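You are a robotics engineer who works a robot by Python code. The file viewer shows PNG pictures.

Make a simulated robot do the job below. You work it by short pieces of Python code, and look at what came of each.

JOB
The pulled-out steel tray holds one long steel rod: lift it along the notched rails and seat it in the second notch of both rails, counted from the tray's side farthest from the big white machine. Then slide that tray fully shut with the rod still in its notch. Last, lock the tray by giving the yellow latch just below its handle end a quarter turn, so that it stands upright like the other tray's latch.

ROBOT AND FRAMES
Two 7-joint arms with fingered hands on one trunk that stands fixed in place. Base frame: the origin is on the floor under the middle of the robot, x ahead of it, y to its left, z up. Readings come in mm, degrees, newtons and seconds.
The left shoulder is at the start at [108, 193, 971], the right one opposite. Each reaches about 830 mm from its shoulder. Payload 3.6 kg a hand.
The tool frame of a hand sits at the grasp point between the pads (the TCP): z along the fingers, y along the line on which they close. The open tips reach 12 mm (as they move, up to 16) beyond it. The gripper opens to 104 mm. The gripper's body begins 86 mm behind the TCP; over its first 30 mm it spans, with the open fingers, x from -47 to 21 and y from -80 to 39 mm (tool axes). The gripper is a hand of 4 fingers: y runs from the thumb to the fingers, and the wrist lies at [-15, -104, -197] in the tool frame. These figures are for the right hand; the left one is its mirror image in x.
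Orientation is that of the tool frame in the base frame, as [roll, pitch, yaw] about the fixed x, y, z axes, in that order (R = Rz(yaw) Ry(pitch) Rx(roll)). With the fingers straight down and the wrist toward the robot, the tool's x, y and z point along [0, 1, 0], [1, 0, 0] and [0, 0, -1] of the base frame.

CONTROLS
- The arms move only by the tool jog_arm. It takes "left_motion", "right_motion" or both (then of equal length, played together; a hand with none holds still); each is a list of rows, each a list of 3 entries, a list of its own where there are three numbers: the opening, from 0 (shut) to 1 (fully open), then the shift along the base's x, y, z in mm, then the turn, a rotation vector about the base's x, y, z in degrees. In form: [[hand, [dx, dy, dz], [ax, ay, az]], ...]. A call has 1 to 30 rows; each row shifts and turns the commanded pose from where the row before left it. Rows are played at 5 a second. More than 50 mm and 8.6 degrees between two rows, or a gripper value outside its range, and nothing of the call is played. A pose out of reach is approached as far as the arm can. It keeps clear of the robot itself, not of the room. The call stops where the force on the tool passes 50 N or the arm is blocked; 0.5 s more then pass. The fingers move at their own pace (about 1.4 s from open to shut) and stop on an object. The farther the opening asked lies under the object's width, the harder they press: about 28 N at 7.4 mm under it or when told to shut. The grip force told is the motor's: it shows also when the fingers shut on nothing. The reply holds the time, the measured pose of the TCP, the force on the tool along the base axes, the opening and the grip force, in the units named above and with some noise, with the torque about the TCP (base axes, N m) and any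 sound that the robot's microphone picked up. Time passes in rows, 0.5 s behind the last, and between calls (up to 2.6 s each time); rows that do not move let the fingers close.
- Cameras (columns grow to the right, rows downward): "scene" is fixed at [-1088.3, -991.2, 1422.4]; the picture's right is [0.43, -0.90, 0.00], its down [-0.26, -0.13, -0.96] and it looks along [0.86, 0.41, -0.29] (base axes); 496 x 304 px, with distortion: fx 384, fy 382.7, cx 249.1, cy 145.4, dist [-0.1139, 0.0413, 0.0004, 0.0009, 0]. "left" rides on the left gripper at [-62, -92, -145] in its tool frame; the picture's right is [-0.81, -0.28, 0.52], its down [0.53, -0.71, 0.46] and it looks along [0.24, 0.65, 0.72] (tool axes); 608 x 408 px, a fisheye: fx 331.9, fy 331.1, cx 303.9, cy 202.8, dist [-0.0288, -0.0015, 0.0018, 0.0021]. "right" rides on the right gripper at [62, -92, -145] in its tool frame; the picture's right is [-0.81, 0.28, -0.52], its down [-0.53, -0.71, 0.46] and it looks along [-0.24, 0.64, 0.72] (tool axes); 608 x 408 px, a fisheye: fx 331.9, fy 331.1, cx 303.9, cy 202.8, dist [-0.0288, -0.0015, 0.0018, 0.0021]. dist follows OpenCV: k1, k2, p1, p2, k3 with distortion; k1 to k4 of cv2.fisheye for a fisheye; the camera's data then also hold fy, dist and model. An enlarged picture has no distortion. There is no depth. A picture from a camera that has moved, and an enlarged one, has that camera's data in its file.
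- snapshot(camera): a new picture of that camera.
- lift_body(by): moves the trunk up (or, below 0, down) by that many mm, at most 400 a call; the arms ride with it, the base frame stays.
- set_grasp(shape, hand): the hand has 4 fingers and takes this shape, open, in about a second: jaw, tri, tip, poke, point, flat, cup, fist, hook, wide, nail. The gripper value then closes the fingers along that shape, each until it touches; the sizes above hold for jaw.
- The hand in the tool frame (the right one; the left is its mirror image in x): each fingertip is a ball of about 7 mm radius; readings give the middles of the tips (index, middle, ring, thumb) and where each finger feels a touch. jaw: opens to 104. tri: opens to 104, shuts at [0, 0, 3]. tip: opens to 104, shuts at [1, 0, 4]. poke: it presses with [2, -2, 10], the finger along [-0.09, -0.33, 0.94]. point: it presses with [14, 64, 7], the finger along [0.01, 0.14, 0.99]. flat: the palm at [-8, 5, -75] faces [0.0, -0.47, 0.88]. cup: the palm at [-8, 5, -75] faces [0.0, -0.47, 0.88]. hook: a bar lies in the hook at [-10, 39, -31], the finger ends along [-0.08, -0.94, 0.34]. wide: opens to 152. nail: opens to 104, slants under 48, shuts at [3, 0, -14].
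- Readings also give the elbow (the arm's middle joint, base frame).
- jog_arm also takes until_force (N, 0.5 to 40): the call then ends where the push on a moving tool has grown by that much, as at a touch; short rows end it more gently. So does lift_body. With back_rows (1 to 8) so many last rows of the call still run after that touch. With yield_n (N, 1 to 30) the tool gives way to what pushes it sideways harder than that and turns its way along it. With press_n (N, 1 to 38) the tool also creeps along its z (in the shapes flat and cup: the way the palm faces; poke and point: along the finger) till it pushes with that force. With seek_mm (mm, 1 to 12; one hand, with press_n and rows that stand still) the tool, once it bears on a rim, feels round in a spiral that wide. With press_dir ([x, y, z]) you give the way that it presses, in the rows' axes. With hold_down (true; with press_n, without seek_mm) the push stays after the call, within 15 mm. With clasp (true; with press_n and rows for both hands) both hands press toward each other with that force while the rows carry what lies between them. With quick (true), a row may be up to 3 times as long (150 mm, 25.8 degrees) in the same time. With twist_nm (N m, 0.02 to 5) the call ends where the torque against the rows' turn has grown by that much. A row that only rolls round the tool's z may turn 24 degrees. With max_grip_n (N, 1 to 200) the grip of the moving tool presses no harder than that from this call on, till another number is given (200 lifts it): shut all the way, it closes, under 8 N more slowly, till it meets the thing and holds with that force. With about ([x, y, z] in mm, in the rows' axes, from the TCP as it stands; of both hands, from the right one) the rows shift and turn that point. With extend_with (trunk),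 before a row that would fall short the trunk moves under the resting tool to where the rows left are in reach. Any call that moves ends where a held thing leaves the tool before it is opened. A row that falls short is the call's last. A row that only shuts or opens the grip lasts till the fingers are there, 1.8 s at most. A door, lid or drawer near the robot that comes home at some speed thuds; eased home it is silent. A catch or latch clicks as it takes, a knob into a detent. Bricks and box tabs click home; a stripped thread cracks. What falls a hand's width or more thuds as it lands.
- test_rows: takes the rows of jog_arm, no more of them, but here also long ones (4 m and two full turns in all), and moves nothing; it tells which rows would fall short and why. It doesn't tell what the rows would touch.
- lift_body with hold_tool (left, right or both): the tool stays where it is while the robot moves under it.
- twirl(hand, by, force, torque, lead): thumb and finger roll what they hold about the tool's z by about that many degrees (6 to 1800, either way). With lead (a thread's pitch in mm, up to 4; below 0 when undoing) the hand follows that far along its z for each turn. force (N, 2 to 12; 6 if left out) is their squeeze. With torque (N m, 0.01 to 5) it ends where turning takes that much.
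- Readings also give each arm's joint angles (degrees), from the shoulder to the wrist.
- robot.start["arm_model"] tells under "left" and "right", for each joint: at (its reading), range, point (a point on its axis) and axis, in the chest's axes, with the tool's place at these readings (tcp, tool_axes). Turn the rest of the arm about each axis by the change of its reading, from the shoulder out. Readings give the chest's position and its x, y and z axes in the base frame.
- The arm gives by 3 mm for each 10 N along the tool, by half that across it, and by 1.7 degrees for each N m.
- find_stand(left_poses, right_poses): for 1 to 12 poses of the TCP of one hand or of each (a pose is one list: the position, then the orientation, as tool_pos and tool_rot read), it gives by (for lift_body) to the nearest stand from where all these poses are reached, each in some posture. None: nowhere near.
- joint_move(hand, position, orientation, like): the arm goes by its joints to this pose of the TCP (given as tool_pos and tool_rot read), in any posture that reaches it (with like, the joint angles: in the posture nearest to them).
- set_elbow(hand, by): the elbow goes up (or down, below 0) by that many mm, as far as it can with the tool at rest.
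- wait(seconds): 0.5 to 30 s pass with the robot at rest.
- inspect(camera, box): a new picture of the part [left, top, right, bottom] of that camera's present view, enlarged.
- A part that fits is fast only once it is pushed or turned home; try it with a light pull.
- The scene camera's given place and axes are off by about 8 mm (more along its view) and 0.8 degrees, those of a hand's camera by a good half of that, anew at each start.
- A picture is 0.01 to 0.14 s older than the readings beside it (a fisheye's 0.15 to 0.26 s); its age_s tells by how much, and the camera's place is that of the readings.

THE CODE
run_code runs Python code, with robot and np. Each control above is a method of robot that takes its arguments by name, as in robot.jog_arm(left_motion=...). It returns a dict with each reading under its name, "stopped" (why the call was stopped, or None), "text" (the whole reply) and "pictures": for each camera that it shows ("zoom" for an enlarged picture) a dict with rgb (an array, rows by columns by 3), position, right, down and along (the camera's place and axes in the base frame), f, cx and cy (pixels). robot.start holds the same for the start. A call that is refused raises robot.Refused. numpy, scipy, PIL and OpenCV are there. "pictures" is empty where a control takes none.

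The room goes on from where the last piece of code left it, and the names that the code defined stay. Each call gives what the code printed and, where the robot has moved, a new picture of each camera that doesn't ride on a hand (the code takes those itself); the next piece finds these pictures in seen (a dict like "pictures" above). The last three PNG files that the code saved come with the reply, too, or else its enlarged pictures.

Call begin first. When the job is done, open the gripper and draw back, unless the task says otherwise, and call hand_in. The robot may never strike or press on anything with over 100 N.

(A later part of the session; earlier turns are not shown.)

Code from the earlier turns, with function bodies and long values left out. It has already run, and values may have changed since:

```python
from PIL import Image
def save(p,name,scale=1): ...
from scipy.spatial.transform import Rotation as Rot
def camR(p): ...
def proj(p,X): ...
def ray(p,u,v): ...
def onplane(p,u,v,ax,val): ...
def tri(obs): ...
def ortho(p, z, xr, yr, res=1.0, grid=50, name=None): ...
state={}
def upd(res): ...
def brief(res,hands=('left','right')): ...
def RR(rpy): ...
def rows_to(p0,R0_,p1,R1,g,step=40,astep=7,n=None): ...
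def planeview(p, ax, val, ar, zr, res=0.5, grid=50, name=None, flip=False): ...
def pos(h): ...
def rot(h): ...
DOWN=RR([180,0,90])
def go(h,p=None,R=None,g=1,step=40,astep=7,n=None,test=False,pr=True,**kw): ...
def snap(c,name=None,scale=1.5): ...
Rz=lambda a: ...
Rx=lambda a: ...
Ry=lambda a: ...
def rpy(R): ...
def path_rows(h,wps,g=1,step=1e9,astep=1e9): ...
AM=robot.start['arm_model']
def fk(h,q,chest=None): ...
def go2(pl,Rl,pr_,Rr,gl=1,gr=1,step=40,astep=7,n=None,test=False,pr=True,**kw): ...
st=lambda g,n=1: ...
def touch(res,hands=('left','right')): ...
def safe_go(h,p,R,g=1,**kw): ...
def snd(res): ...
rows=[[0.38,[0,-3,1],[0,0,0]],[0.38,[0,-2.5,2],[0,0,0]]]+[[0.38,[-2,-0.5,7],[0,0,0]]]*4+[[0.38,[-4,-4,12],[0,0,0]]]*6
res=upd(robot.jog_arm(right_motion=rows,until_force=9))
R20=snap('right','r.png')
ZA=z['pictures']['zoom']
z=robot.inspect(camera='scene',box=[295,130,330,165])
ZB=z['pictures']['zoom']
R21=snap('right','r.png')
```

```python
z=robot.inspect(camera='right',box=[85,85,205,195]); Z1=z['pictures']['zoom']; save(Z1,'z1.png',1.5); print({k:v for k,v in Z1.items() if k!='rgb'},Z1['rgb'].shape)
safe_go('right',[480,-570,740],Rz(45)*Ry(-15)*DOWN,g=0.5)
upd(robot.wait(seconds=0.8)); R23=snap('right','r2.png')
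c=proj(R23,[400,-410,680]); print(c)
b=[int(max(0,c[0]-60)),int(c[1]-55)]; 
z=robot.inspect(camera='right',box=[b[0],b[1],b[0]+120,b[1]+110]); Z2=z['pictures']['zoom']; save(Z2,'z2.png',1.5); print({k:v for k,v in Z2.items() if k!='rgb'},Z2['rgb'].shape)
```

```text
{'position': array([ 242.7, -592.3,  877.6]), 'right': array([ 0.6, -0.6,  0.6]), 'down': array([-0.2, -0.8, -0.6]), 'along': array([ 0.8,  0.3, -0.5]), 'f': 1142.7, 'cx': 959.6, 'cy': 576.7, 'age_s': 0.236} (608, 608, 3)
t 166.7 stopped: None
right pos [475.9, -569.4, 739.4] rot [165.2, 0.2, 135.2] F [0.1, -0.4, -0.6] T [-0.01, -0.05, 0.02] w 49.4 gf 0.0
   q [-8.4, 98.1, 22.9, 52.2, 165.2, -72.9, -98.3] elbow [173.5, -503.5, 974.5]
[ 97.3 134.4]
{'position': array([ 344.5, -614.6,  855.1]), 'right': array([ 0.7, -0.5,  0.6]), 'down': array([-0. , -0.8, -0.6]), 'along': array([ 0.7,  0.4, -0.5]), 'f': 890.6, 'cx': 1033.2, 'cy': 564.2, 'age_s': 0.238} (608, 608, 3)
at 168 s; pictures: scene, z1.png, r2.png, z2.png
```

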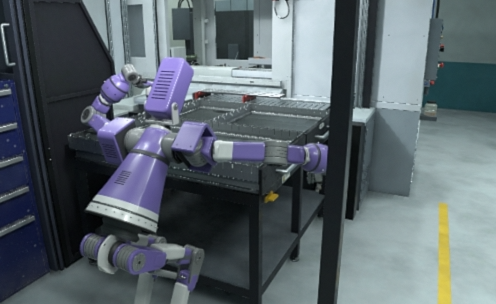

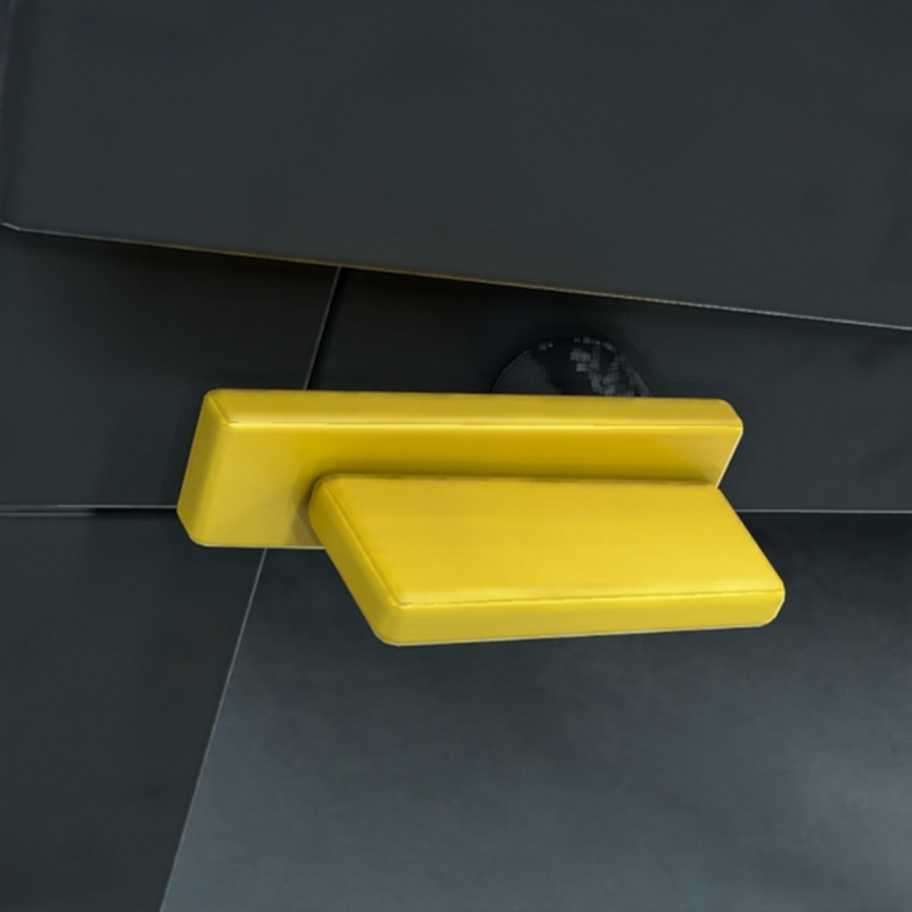

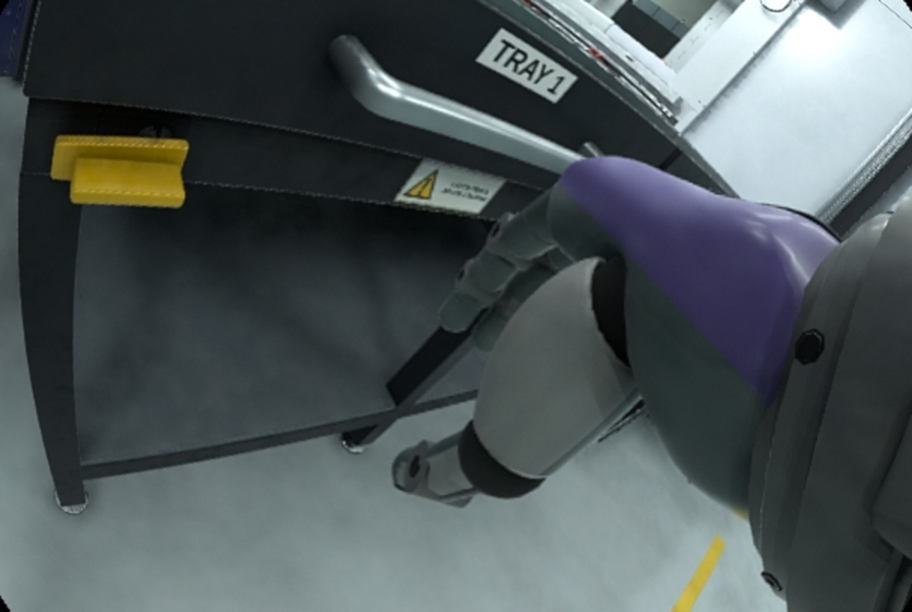

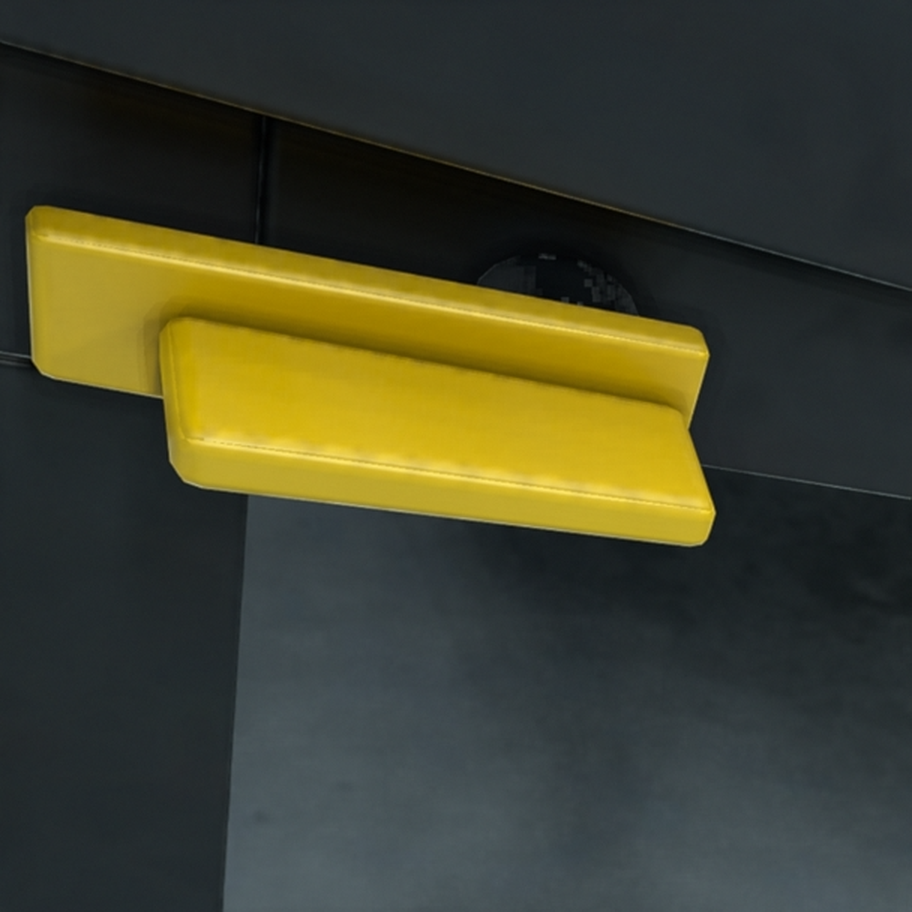

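```python
F_={'A':((400,603),(186,438)),'B':((782,590),(712,512)),'C':((226,424),(38,236)),'D':((742,427),(706,356)),'E':((330,478),(175,320)),'F':((718,487),(682,410)),'G':((198,543),(42,374)),'A2':((398,643),(195,485)),'shaft':((567,336),(548,254))}
for k_,(a,b) in F_.items():
    print(k_,tri([(Z1,a[0]/1.5,a[1]/1.5),(Z2,b[0]/1.5,b[1]/1.5)]))
print('A4',tri([(Z1,400/1.5,603/1.5),(Z2,186/1.5,438/1.5),(R20,601/1.5,572/1.5),(R21,37/1.5,367/1.5)]))
print('B4',tri([(Z1,782/1.5,590/1.5),(Z2,712/1.5,512/1.5),(R20,524/1.5,550/1.5),(R21,106/1.5,311/1.5)]))
ims=[planeview(p,1,-372,(310,450),(640,760),0.25,grid=10) for p in (Z1,Z2)]
Image.fromarray(np.hstack(ims)).save('a.png')
```

```text
A (array([ 357.6, -416.2,  691.8]), [1.0, 1.0])
B (array([ 419.3, -414.5,  690.4]), [0.9, 0.9])
C (array([ 345.2, -387.9,  698.2]), [0.8, 0.8])
D (array([ 421.3, -387.8,  702.2]), [1.0, 1.0])
E (array([ 357.7, -392.1,  692.4]), [1.0, 1.0])
F (array([ 418.8, -391.5,  692.4]), [0.6, 0.6])
G (array([ 345.1, -388.8,  676.7]), [0.9, 0.9])
A2 (array([ 358.5, -417.3,  684.9]), [1.0, 1.0])
shaft (array([ 403.1, -363.7,  699. ]), [0.9, 0.9])
A4 (array([ 360.1, -417.6,  692.3]), [3.0, 2.9, 6.6, 3.3])
B4 (array([ 421.7, -415.7,  689.9]), [2.8, 2.7, 6.9, 2.1])
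at 168 s; pictures: a.png
```

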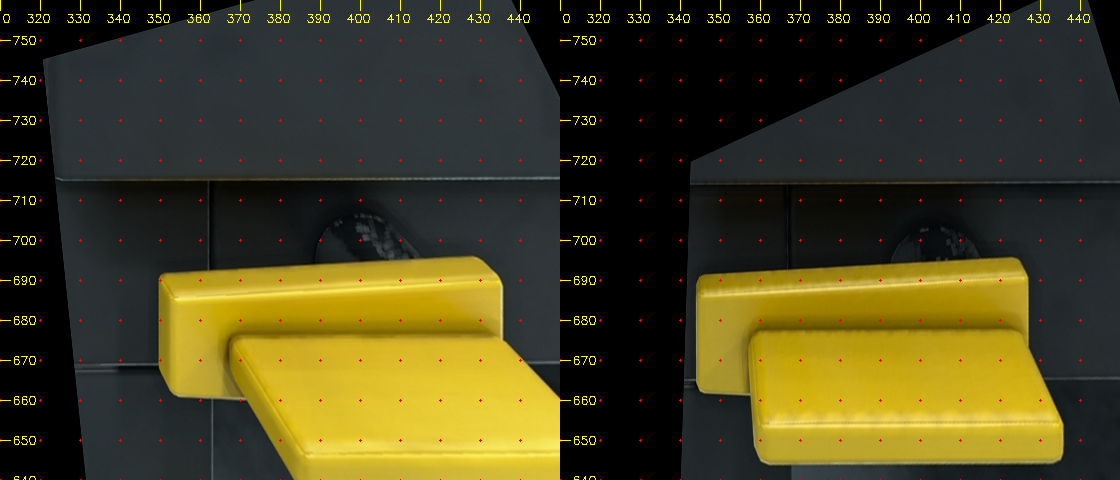

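```python
from scipy.optimize import least_squares
PIV=np.array([401,-408,685.])
def latchR(case,phi,psi=0):
    a=np.array([np.cos(np.radians(phi)),np.sin(np.radians(phi)),0]); y=np.array([0,0,-1.]) if case=='A' else np.array([0,0,1.])
    R=Rot.from_matrix(np.array([np.cross(y,a),y,a]).T)
    return R*Rx(psi)
rng=np.array(AM['right']['range'])
def geom(P,R):
    # wrist centre and distance
    W=P+R.apply([-15,-104,-197]); return W
SH=fk('right',state['right_joint angles'])[2][1]
def ik_scan(P,R):
    # scan the elbow circle analytically via seeds
    sols=[]
    rs=np.random.RandomState(0)
    for s in range(14):
        q0=rng[:,0]+(rng[:,1]-rng[:,0])*rs.uniform(0.1,0.9,7)
        def f(q):
            p,A,J=fk('right',q); return np.r_[p-P,200*(Rot.from_matrix(A)*R.inv()).as_rotvec()]
        r=least_squares(f,q0,bounds=(rng[:,0],rng[:,1]),max_nfev=40)
        if r.cost<1: sols.append(r.x)
    return sols
for case in 'AB':
  for phi in (90,75,60):
    for psi in (-15,0,15):
        R=latchR(case,phi,psi); P=PIV+np.array([-8 if case=='A' else -16,0,0])
        out=[]
        poses=[]
        for a in (0,45,92):
            Pa=PIV+Ry(a).apply(P-PIV); Ra=Ry(a)*R
            W=geom(Pa,Ra); out.append((W.round(),round(np.linalg.norm(W-SH))))
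            poses.append(list(map(float,Pa))+rpy(Ra))
        fs=robot.find_stand(right_poses=poses)
        print(case,phi,psi,[o[1] for o in out],fs['text'][:150])
```

```text
A 90 -15 [479, 557, 636] by: None
A 90 0 [519, 569, 625] by: None
A 90 15 [555, 576, 605] by: None
A 75 -15 [449, 523, 615] by: None
A 75 0 [487, 529, 600] by: None
A 75 15 [522, 532, 577] by: None
A 60 -15 [415, 486, 592] by: None
A 60 0 [448, 484, 571] by: None
A 60 15 [482, 482, 544] by: -100.0
B 90 -15 [639, 567, 484] by: None
B 90 0 [629, 580, 526] by: None
B 90 15 [612, 589, 564] by: None
B 75 -15 [619, 536, 461] by: -100.0
B 75 0 [606, 544, 500] by: -100.0
B 75 15 [585, 549, 537] by: -100.0
B 60 -15 [597, 501, 432] by: -100.0
B 60 0 [577, 502, 468] by: -100.0
B 60 15 [552, 503, 504] by: -100.0
at 168 s; pictures: scene
```

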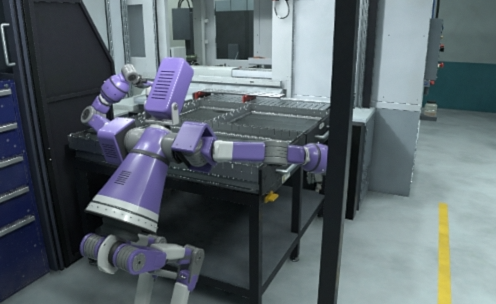

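```python
res=upd(robot.set_grasp(shape='poke',hand='right')); brief(res,['right']); touch(res,['right'])
R24=snap('right','r.png')
def tipc(th,r=34,off=11.5,y=-407):
    t=np.radians(th); return np.array([PIV[0]-r*np.cos(t)-off*np.sin(t), y, PIV[2]+r*np.sin(t)-off*np.cos(t)])
TIP=np.array(res['right_fingertips'][0])
for phi,psi in ((70,0),(60,0),(70,-10),(80,0)):
    R=latchR('A',phi,psi); zt=R.apply([0,0,1]); o=R.apply(TIP)
    wps=[([400,-560,740],Rz(45)*Ry(-45)*DOWN),(tipc(0,off=20)-o-80*zt,R),(tipc(0,off=20)-o,R)]+[(tipc(a)-o,R) for a in (0,30,60,95)]
    print(phi,psi,np.round(rpy(R)),robot.test_rows(right_motion=path_rows('right',wps))['text'].split('\n')[0][:250])
```

```text
t 169.1 stopped: None
right pos [476.0, -569.4, 739.3] rot [165.2, 0.2, 135.1] F [0.7, 0.6, 0.5] T [-0.01, 0.01, -0.05] w 0.0 gf 0.1
   q [-8.4, 98.0, 22.9, 52.2, 165.0, -72.8, -98.2] elbow [170.4, -501.9, 975.5]
right tips [[2.9, -0.7, 2.9], [-8.9, -1.8, -40.6], [-25.0, -6.5, -52.3], [14.2, 2.3, -36.5]] touch None meanF None
70 0 [-90.   0. -20.] every row is in reach
60 0 [-90.   0. -30.] every row is in reach
70 -10 [-100.    0.  -20.] every row is in reach
80 0 [-90.   0. -10.] every row is in reach
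at 169 s; pictures: scene, r.png
```

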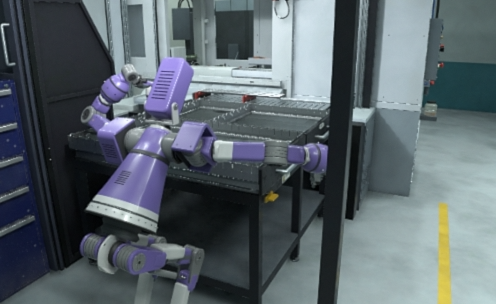

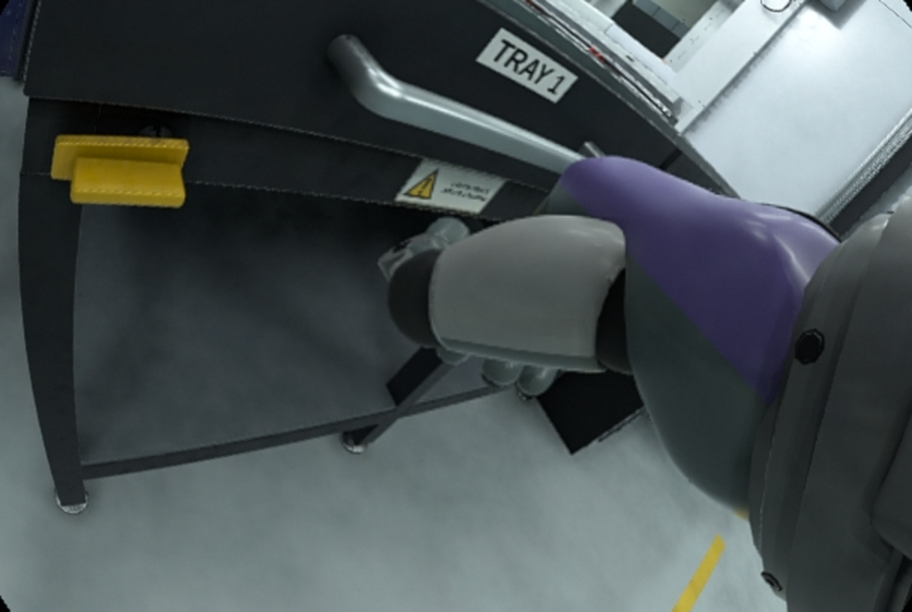

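```python
RL=latchR('A',68,0); ztL=RL.apply([0,0,1]); oL=RL.apply(TIP)
G=0
safe_go('right',[400,-560,730],Rz(50)*Ry(-50)*DOWN,g=G,step=25,astep=5)
safe_go('right',tipc(0,off=22)-oL-80*ztL,RL,g=G,step=20,astep=5,until_force=8)
res=upd(robot.wait(seconds=0.8)); brief(res,['right']); touch(res,['right'])
print(fk('right',state['right_joint angles'])[2])
R25=snap('right','r.png')
z=robot.inspect(camera='scene',box=[235,150,325,240]); save(z['pictures']['zoom'],'z1.png',1.8)
```

```text
NOT RUN: right hand would fall short: row 3, 4, 5, 6, 7, 8 (row 3: joint 1, 5 at its end (1 is at the shoulder); short by 10.0 mm and 5.0 degrees; another posture of the arm reaches the last pose; with extend_with the robot looks for a place from which the rows are in reach)
right fingertips at the last pose, as now bent (base frame): [[401.0, -558.0, 726.0], [387.0, -592.0, 752.0], [392.0, -611.0, 756.0], [374.0, -572.0, 753.0]]
Traceback (most recent call last):
  File "code43", line 5, in <module>
    safe_go('right',tipc(0,off=22)-oL-80*ztL,RL,g=G,step=20,astep=5,until_force=8)
    ~~~~~~~^^^^^^^^^^^^^^^^^^^^^^^^^^^^^^^^^^^^^^^^^^^^^^^^^^^^^^^^^^^^^^^^^^^^^^^
  File "code22", line 5, in safe_go
    t=robot.test_rows(**{h+'_motion':rows})['text']
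      ~~~~~~~~~~~~~~~^^^^^^^^^^^^^^^^^^^^^^
Refused: the rows must be a list of 1 to 30 entries
at 169 s; pictures: scene
```

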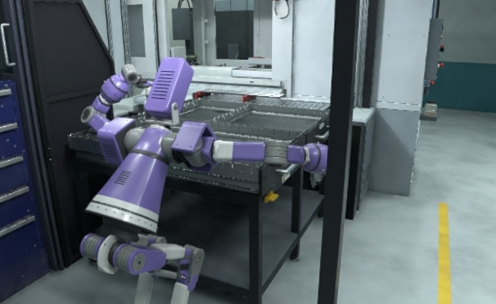

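```python
def latchC(phi,pitch=0,roll=0):
    z=np.array([np.cos(np.radians(phi)),np.sin(np.radians(phi)),0]); x=np.array([0,0,1.])
    R=Rot.from_matrix(np.array([x,np.cross(z,x),z]).T)
    return R*Ry(-pitch)*Rz(roll)   # pitch>0: fingers downward
R_=latchC(55,10); print(R_.apply([0,0,1]),R_.apply([-0.09,-0.33,0.94])*100)
for phi,pit,ro in ((55,0,0),(55,0,30),(60,0,45),(65,0,60),(68,0,90),(55,10,30)):
    R=latchC(phi,pit,ro); zt=R.apply([0,0,1]); o=R.apply(TIP)
    wps=[([440,-590,800],Rz(10)*Ry(-10)*DOWN),(tipc(0,off=20)-o-100*zt,R),(tipc(0,off=20)-o,R)]+[(tipc(a)-o,R) for a in (0,30,60,95)]
    print(phi,pit,ro,np.round(rpy(R)),(R.apply([-0.09,-0.33,0.94])*100).round(),robot.test_rows(right_motion=path_rows('right',wps))['text'].split('\n')[0][:250])
    sols=ik_scan(tipc(0)-o,R)
    for s in sols[:5]: print('    ',s.round(),fk('right',s)[2][3].round(),fk('right',s)[2][5].round())
```

```text
[ 0.6  0.8 -0.2] [ 25.2  93.5 -25.2]
solution.py:74: UserWarning: Gimbal lock detected. Setting third angle to zero since it is not possible to uniquely determine all angles.
55 0 0 [-125.  -90.    0.] [27. 96. -9.] every row is in reach
     [ 110.   93. -147.   96.   70.   76.   90.] [ 101. -505.  937.] [ 167. -511.  656.]
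     [-53.  84.  19.  96.  66.  72.  91.] [  85. -504.  933.] [ 167. -511.  656.]
     [  56.    0.   95.   96.   77. -114.    6.] [ 193. -223.  658.] [ 167. -511.  656.]
     [  4.  20.  45.  96. 133. -57.  -9.] [ -41. -320.  717.] [ 167. -512.  656.]
     [ 31.   3.  71.  97.  99. -88.   7.] [  72. -237.  652.] [ 167. -510.  656.]
55 0 30 [-90. -60. -35.] [27. 96.  9.] every row is in reach
     [   6.   18.   53.  105.  -74.   65. -142.] [ -37. -313.  711.] [ 171. -514.  710.]
     [-66.  71.  45. 105.  48.  44. 128.] [  29. -495.  961.] [ 171. -514.  710.]
     [  1.  22.  50. 105. 111. -59.  36.] [ -51. -331.  730.] [ 171. -514.  710.]
     [ -22.   43.   38.  105.  -27.   36. -172.] [ -69. -419.  840.] [ 171. -514.  710.]
     [ 129.   42.  142.  105.  -69. -114.  -64.] [ 329. -416.  932.] [ 171. -514.  710.]
60 0 45 [-90. -45. -30.] [21. 96. 17.] every row is in reach
     [ -24.   49.   41.  103.  -37.   43. -149.] [ -51. -441.  858.] [ 192. -537.  734.]
     [ -39.   59.   42.  103.  -12.   37. -169.] [ -27. -470.  911.] [ 192. -537.  734.]
     [  28.  106.  -67.  103. -120.  -57.  -43.] [ 135. -500. 1015.] [ 193. -537.  734.]
     [  39.    9.   75.  103.   74. -113.   53.] [ 116. -270.  656.] [ 193. -537.  734.]
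     [   2.  111.  -50.  103. -110.  -66.  -48.] [ 182. -492. 1020.] [ 192. -537.  734.]
65 0 60 [-90. -30. -25.] [18. 95. 24.] every row is in reach
     [  -9.   45.   44.   99.  -60.   66. -121.] [ -31. -429.  810.] [ 221. -560.  754.]
     [ -8. 118. -45.  99.  63.  68. 151.] [ 222. -477. 1032.] [ 221. -560.  754.]
     [-48.  67.  49.  99. 163. -45.  29.] [   9. -488.  937.] [ 221. -560.  754.]
     [  96.  106. -110.   99.   10.   45. -172.] [  56. -500.  984.] [ 222. -560.  755.]
     [ -43.   65.   47.   99.  -22.   46. -147.] [   1. -484.  926.] [ 221. -560.  754.]
68 0 90 [-90.  -0. -22.] [27. 91. 33.] every row is in reach
     [ 103.  102. -106.   91.  -19.   61. -123.] [  75. -504.  969.] [ 275. -586.  777.]
     [  96.  102. -101.   91.  164.  -61.   55.] [  80. -504.  974.] [ 276. -586.  777.]
     [  28.  106.  -51.   91.    9.   60. -145.] [ 143. -499. 1019.] [ 275. -586.  777.]
     [ 131.   30.  125.   91.  -97. -107.   -7.] [ 370. -370.  945.] [ 276. -586.  777.]
     [ -65.   77.   65.   91.  -23.   62. -120.] [  66. -503.  959.] [ 275. -586.  777.]
55 10 30 [-109.  -59.  -18.] [27. 96. -8.] every row is in reach
     [ -28.   45.   43.  111.  -41.   30. -160.] [ -74. -426.  862.] [ 177. -507.  743.]
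     [-60.  63.  49. 112.  32.  26. 138.] [ -11. -481.  963.] [ 177. -507.  744.]
     [ -29.   45.   43.  112.  -39.   29. -162.] [ -73. -429.  868.] [ 177. -507.  744.]
     [ 155.  138. -136.  112.  -49.   32. -154.] [ -78. -415.  846.] [ 177. -507.  744.]
     [  37.    4.   75.  112.   72. -103.   40.] [ 101. -244.  650.] [ 177. -507.  744.]
at 169 s; pictures: scene
```

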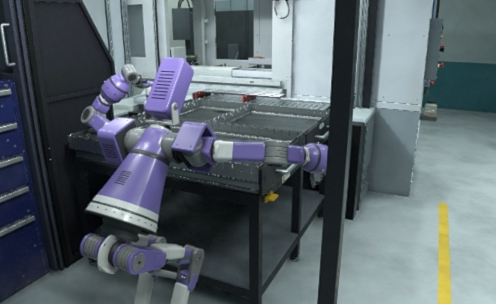

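```python
RL=latchC(55,0,30); ztL=RL.apply([0,0,1]); oL=RL.apply(TIP); fdir=RL.apply([-0.09,-0.33,0.94])
r1=safe_go('right',[440,-590,800],Rz(10)*Ry(-10)*DOWN,g=G,step=25,astep=5)
if r1:
    r2=safe_go('right',tipc(0,off=22)-oL-100*fdir,RL,g=G,step=20,astep=5.5)
res=upd(robot.wait(seconds=0.8)); brief(res,['right']); touch(res,['right'])
print(fk('right',state['right_joint angles'])[2])
R25=snap('right','r.png')
z=robot.inspect(camera='scene',box=[235,150,325,240]); save(z['pictures']['zoom'],'z1.png',1.8)
```

```text
t 171.1 stopped: None
right pos [442.0, -592.0, 798.8] rot [169.9, 0.1, 99.7] F [0.2, 0.4, -0.4] T [0.01, 0.02, 0.02] w 0.0 gf 0.1
   q [0.8, 69.5, 62.8, 86.0, 97.0, -69.6, -33.5] elbow [70.3, -494.3, 888.7]
t 175.8 stopped: None
right pos [335.7, -505.0, 650.9] rot [-88.9, -60.2, -36.0] F [0.5, -0.2, -0.7] T [0.03, -0.02, -0.03] w 0.0 gf 0.0
   q [0.5, 35.4, 48.2, 77.5, 128.8, -67.0, 17.9] elbow [-29.0, -389.6, 768.5]
t 176.6 stopped: None
right pos [335.8, -505.3, 651.3] rot [-89.6, -60.3, -35.3] F [-0.3, -0.8, -0.2] T [-0.02, 0.04, 0.0] w 0.0 gf 0.1
   q [0.3, 35.5, 48.3, 77.7, 128.7, -66.8, 18.0] elbow [-29.8, -393.1, 770.0]
right tips [[3.6, 0.4, 3.0], [-8.8, -3.7, -46.7], [-25.7, -6.4, -55.7], [6.6, -3.7, -41.3]] touch None meanF [0.05, 0.26, 0.01]
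[[ 108.7 -125.5  969.5]
 [ 108.7 -193.5  969.5]
 [  60.5 -247.9  910.5]
 [ -29.1 -392.4  770.3]
 [  12.3 -471.3  732.9]
 [ 141.9 -611.9  690.2]
 [ 190.6 -592.2  673.9]]
at 177 s; pictures: scene, r.png, z1.png
```

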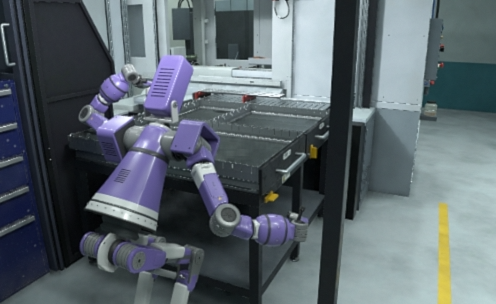

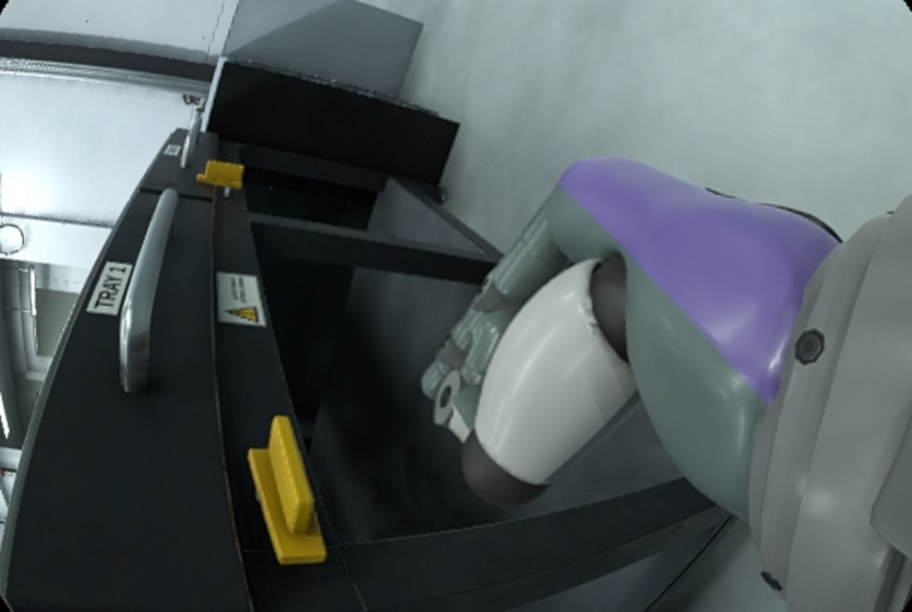

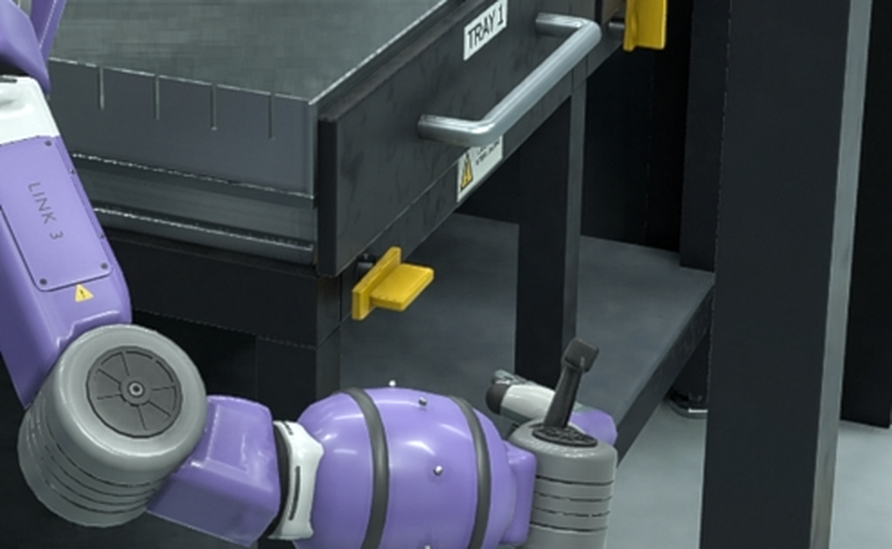

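```python
TIP=np.array(state['right_fingertips'][0]); oL=RL.apply(TIP)
def tipnow(): return pos('right')+rot('right').apply(state['right_fingertips'][0])
r2=safe_go('right',tipc(0,off=22)-oL-30*fdir,RL,g=G,step=10,until_force=4)
upd(robot.wait(seconds=0.6)); R26=snap('right'); 
print('A',tri([(R25,306/1.5,531/1.5),(Z1,398/1.5,643/1.5),(Z2,195/1.5,485/1.5)]))
r2=safe_go('right',tipc(0,off=22)-oL,RL,g=G,step=5,until_force=3)
res=upd(robot.wait(seconds=0.6)); touch(res,['right']); print(tipnow())
R27=snap('right','r.png')
z=robot.inspect(camera='scene',box=[255,180,295,220]); save(z['pictures']['zoom'],'z1.png',1.8)
c=proj(R27,tipnow()); z=robot.inspect(camera='right',box=[int(c[0]-80),int(c[1]-70),int(c[0]+60),int(c[1]+70)]); save(z['pictures']['zoom'],'z2.png',1.3)
```

```text
t 179.9 stopped: None
right pos [355.6, -436.8, 657.7] rot [-89.7, -60.3, -35.3] F [-0.5, 0.1, -0.3] T [0.04, 0.01, 0.02] w 0.0 gf 0.1
   q [-3.0, 29.3, 45.1, 95.2, 123.6, -56.1, 24.7] elbow [-54.3, -362.7, 759.2]
A (array([ 356. , -417.6,  688.3]), [5.5, 1.8, 3.8])
t 182.1 stopped: None
right pos [364.4, -407.9, 660.1] rot [-90.2, -59.7, -34.7] F [-0.1, 0.4, -0.4] T [-0.02, 0.02, 0.01] w 0.0 gf 0.0
   q [-4.7, 27.6, 42.9, 102.0, 120.6, -51.3, 28.3] elbow [-60.4, -354.1, 758.6]
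right tips [[3.6, 0.4, 3.0], [-8.8, -3.7, -46.7], [-25.7, -6.4, -55.7], [6.6, -3.7, -41.3]] touch None meanF [0.18, -0.36, -0.13]
[ 367.7 -406.9  662.8]
at 183 s; pictures: scene, r.png, z1.png, z2.png
```

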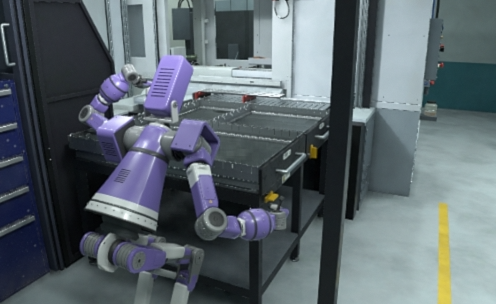

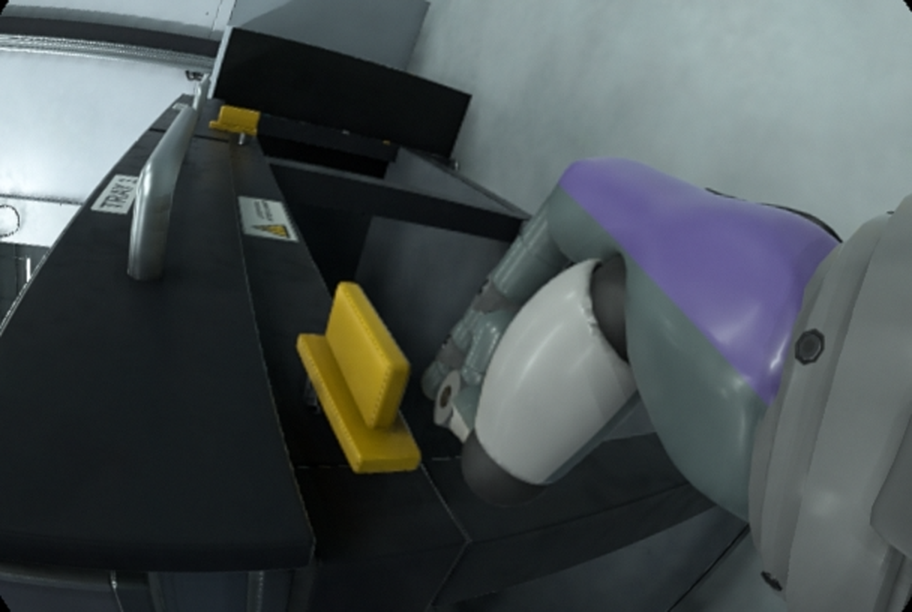

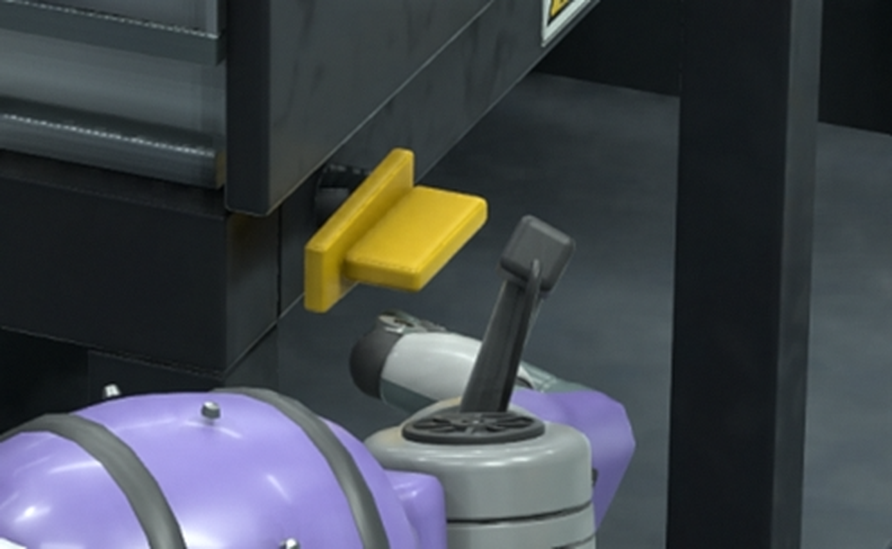

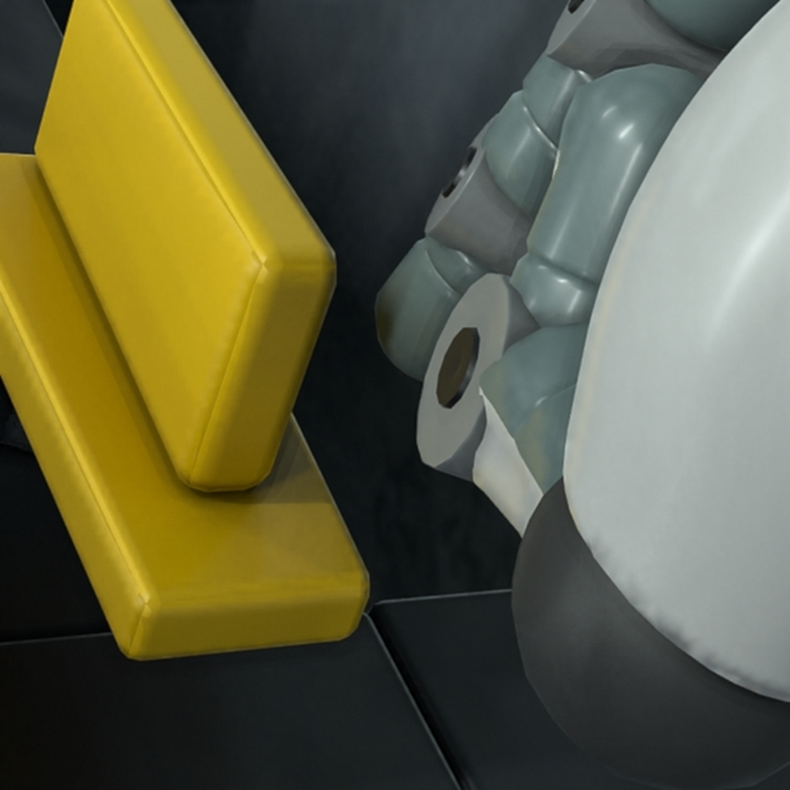

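```python
def arc(ths,prev,**kw):
    pts=[prev]+[tipc(a) for a in ths]
    rows=[[G,(pts[i+1]-pts[i]).tolist(),[0,0,0]] for i in range(len(pts)-1)]
    res=upd(robot.jog_arm(right_motion=rows,**kw)); brief(res,['right']); touch(res,['right']); snd(res); print('tip',tipnow()); return res
rows=[[G,[0,0,2.2],[0,0,0]]]*5+st(G,2)
res=upd(robot.jog_arm(right_motion=rows,until_force=8)); brief(res,['right']); touch(res,['right']); print(tipnow())
res=arc(np.arange(3,31,3),tipc(0),until_force=14)
upd(robot.wait(seconds=0.5))
R28=snap('right','r.png')
z=robot.inspect(camera='scene',box=[255,175,295,215]); save(z['pictures']['zoom'],'z1.png',1.8)
```

```text
t 184.2 stopped: None
right pos [364.2, -408.9, 671.5] rot [-90.2, -59.7, -34.7] F [-0.2, -0.2, 0.0] T [0.02, 0.01, 0.02] w 0.0 gf 0.0
   q [-5.9, 28.2, 44.0, 103.9, 120.6, -50.9, 30.3] elbow [-64.3, -359.4, 766.1]
right tips [[3.6, 0.4, 3.0], [-8.8, -3.7, -46.7], [-25.7, -6.4, -55.7], [6.6, -3.7, -41.3]] touch None meanF [-0.22, 0.06, 0.19]
[ 367.7 -407.7  674.4]
t 186.7 stopped: None
right pos [362.4, -408.8, 690.0] rot [-90.0, -59.7, -34.9] F [0.5, -0.3, -2.0] T [-0.01, -0.05, -0.02] w 0.0 gf 0.0
   q [-8.5, 29.3, 45.9, 106.8, 121.7, -49.7, 32.5] elbow [-72.6, -363.8, 775.4]
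right tips [[2.9, -1.2, 2.3], [-8.8, -3.7, -46.7], [-25.7, -6.4, -55.7], [6.6, -3.7, -41.3]] touch [[7.9, -3.3, 3.1], None, None, None] meanF None
tip [ 364.1 -407.2  693.1]
at 187 s; pictures: scene, r.png, z1.png
```

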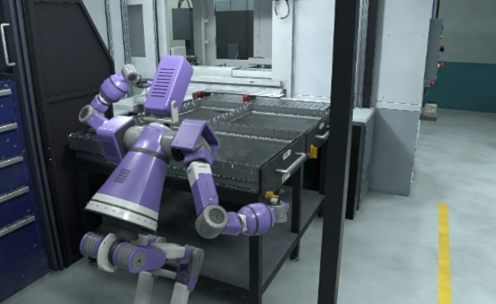

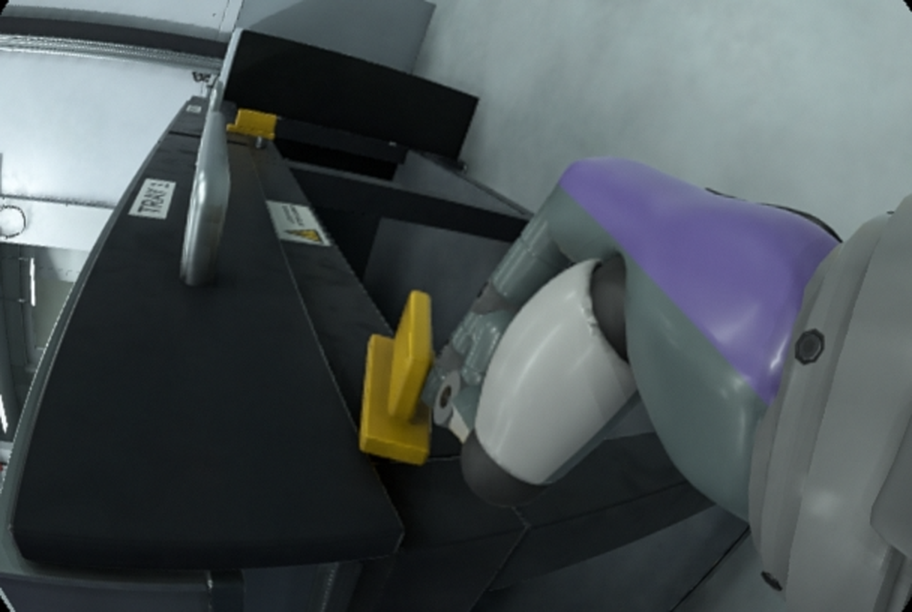

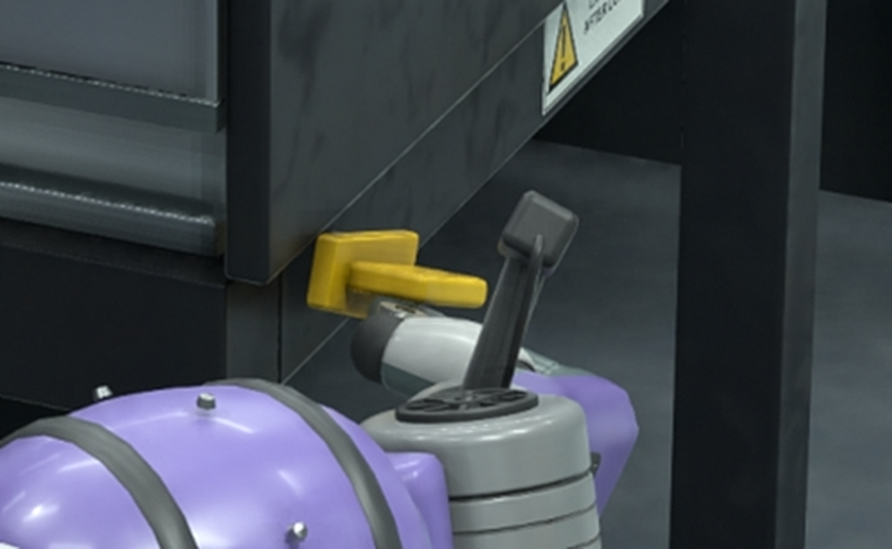

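```python
prev=tipc(30); PIV=np.array([401,-408,687.5])
res=arc(np.arange(34,83,3),prev,until_force=8)
upd(robot.wait(seconds=0.5))
R29=snap('right','r.png')
z=robot.inspect(camera='scene',box=[255,172,295,212]); save(z['pictures']['zoom'],'z1.png',1.8)
planeview(R29,1,-390,(330,470),(630,780),0.25,grid=10,name='a.png');
```

```text
t 191.2 stopped: None
right pos [380.0, -408.7, 716.4] rot [-90.0, -59.7, -34.9] F [-1.2, -0.1, -1.5] T [-0.01, 0.02, 0.0] w 0.0 gf 0.1
   q [-9.3, 32.8, 47.2, 109.9, 120.7, -47.0, 38.6] elbow [-65.8, -380.4, 792.0]
right tips [[2.1, 1.8, 4.4], [-8.8, -3.7, -46.7], [-25.7, -6.4, -55.7], [6.6, -3.7, -41.3]] touch [[4.1, 4.8, 12.0], None, None, None] meanF None
tip [ 384.7 -406.6  717.3]
at 192 s; pictures: scene, r.png, z1.png, a.png
```

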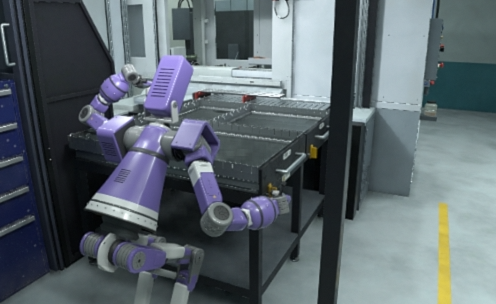

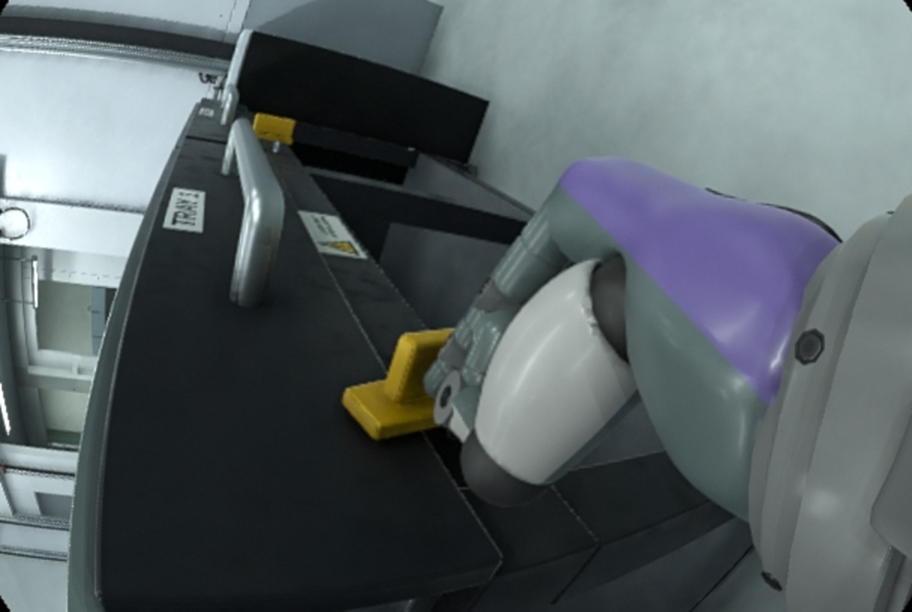

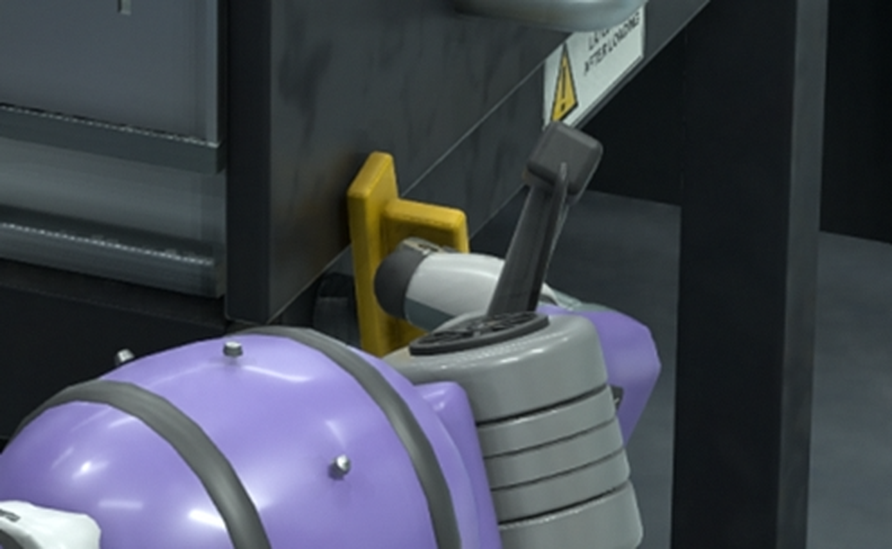

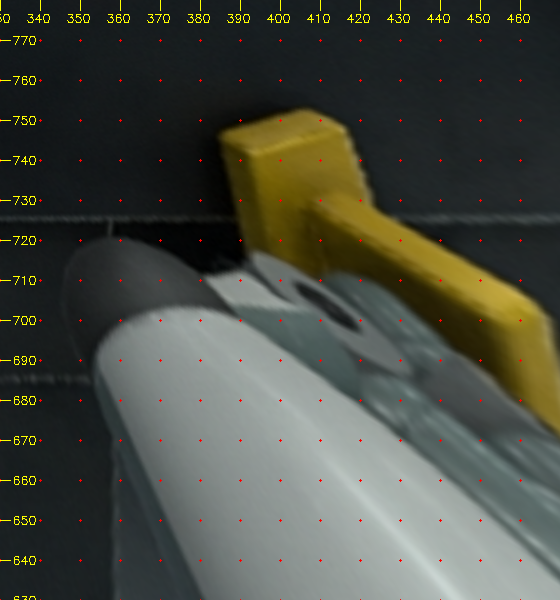

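```python
res=upd(robot.jog_arm(right_motion=[[G,[1,0,0.15],[0,0,0]]]*7+st(G,3),until_force=5)); brief(res,['right']); touch(res,['right']); snd(res); print(tipnow())
R30=snap('right')
a=planeview(R30,1,-390,(330,470),(630,780),0.25,grid=10)
z=robot.inspect(camera='scene',box=[255,172,295,212]); save(z['pictures']['zoom'],'z1.png',1.8)
Image.fromarray(a).save('a.png')
```

```text
t 193.9 stopped: None
right pos [388.8, -409.0, 717.1] rot [-90.0, -59.7, -34.9] F [-1.9, -0.5, 0.4] T [0.0, -0.01, 0.02] w 0.0 gf 0.1
   q [-8.4, 33.9, 46.4, 109.6, 120.3, -46.2, 39.3] elbow [-60.0, -386.4, 790.3]
right tips [[2.2, -0.6, 2.0], [-8.8, -3.7, -46.7], [-25.7, -6.4, -55.7], [6.6, -3.7, -41.3]] touch [[4.1, 4.3, 11.4], None, None, None] meanF [-2.08, -0.13, 0.6]
[ 390.4 -407.7  719.3]
at 194 s; pictures: scene, z1.png, a.png
```

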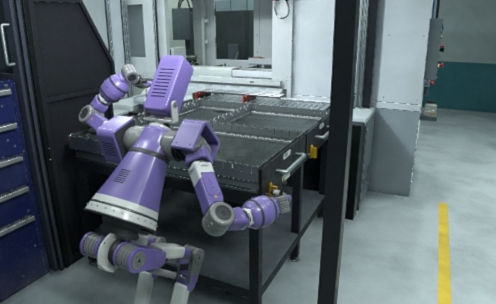

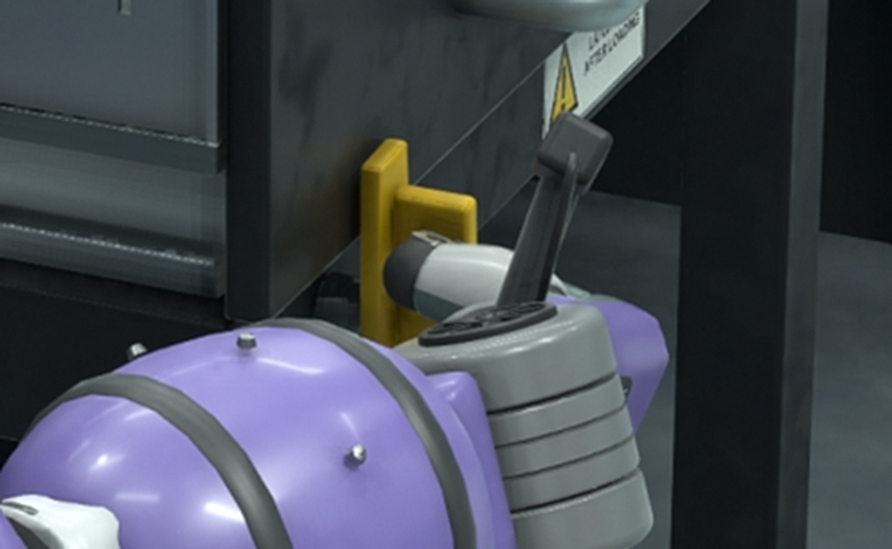

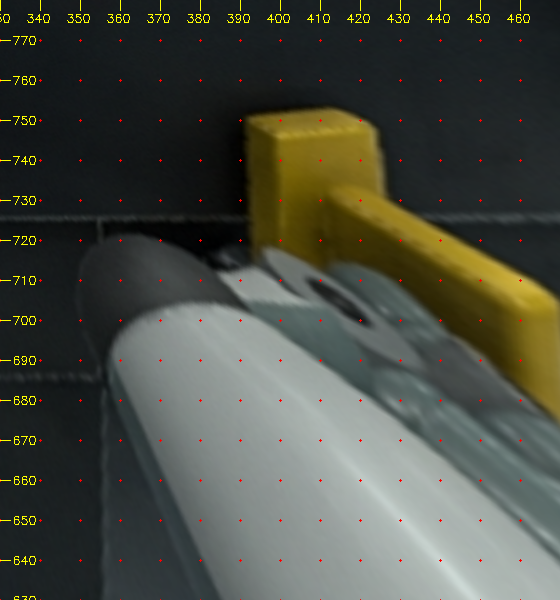

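```python
res=upd(robot.jog_arm(right_motion=[[G,[0.75,0,0],[0,0,0]]]*4+st(G,3),until_force=5)); brief(res,['right']); touch(res,['right']); snd(res); print(tipnow())
R31=snap('right')
c=proj(R31,[400,-395,720]); z=robot.inspect(camera='right',box=[int(c[0]-70),int(c[1]-70),int(c[0]+70),int(c[1]+70)]); Z3=z['pictures']['zoom']
a=planeview(Z3,1,-390,(350,470),(660,780),0.15,grid=10,name='a.png')
z=robot.inspect(camera='scene',box=[255,172,295,212]); save(z['pictures']['zoom'],'z1.png',1.8)
```

```text
t 195.8 stopped: None
right pos [391.3, -408.1, 717.8] rot [-90.0, -59.7, -34.9] F [-2.4, 0.0, 0.9] T [-0.01, 0.0, 0.0] w 0.0 gf 0.0
   q [-8.1, 34.3, 46.0, 109.6, 120.0, -45.7, 39.8] elbow [-59.2, -386.8, 789.5]
right tips [[2.2, -0.6, 2.0], [-8.8, -3.7, -46.7], [-25.7, -6.4, -55.7], [6.6, -3.7, -41.3]] touch [[4.5, 4.1, 10.6], None, None, None] meanF [-2.0, -0.35, -0.36]
[ 392.9 -406.8  720. ]
at 196 s; pictures: scene, a.png, z1.png
```

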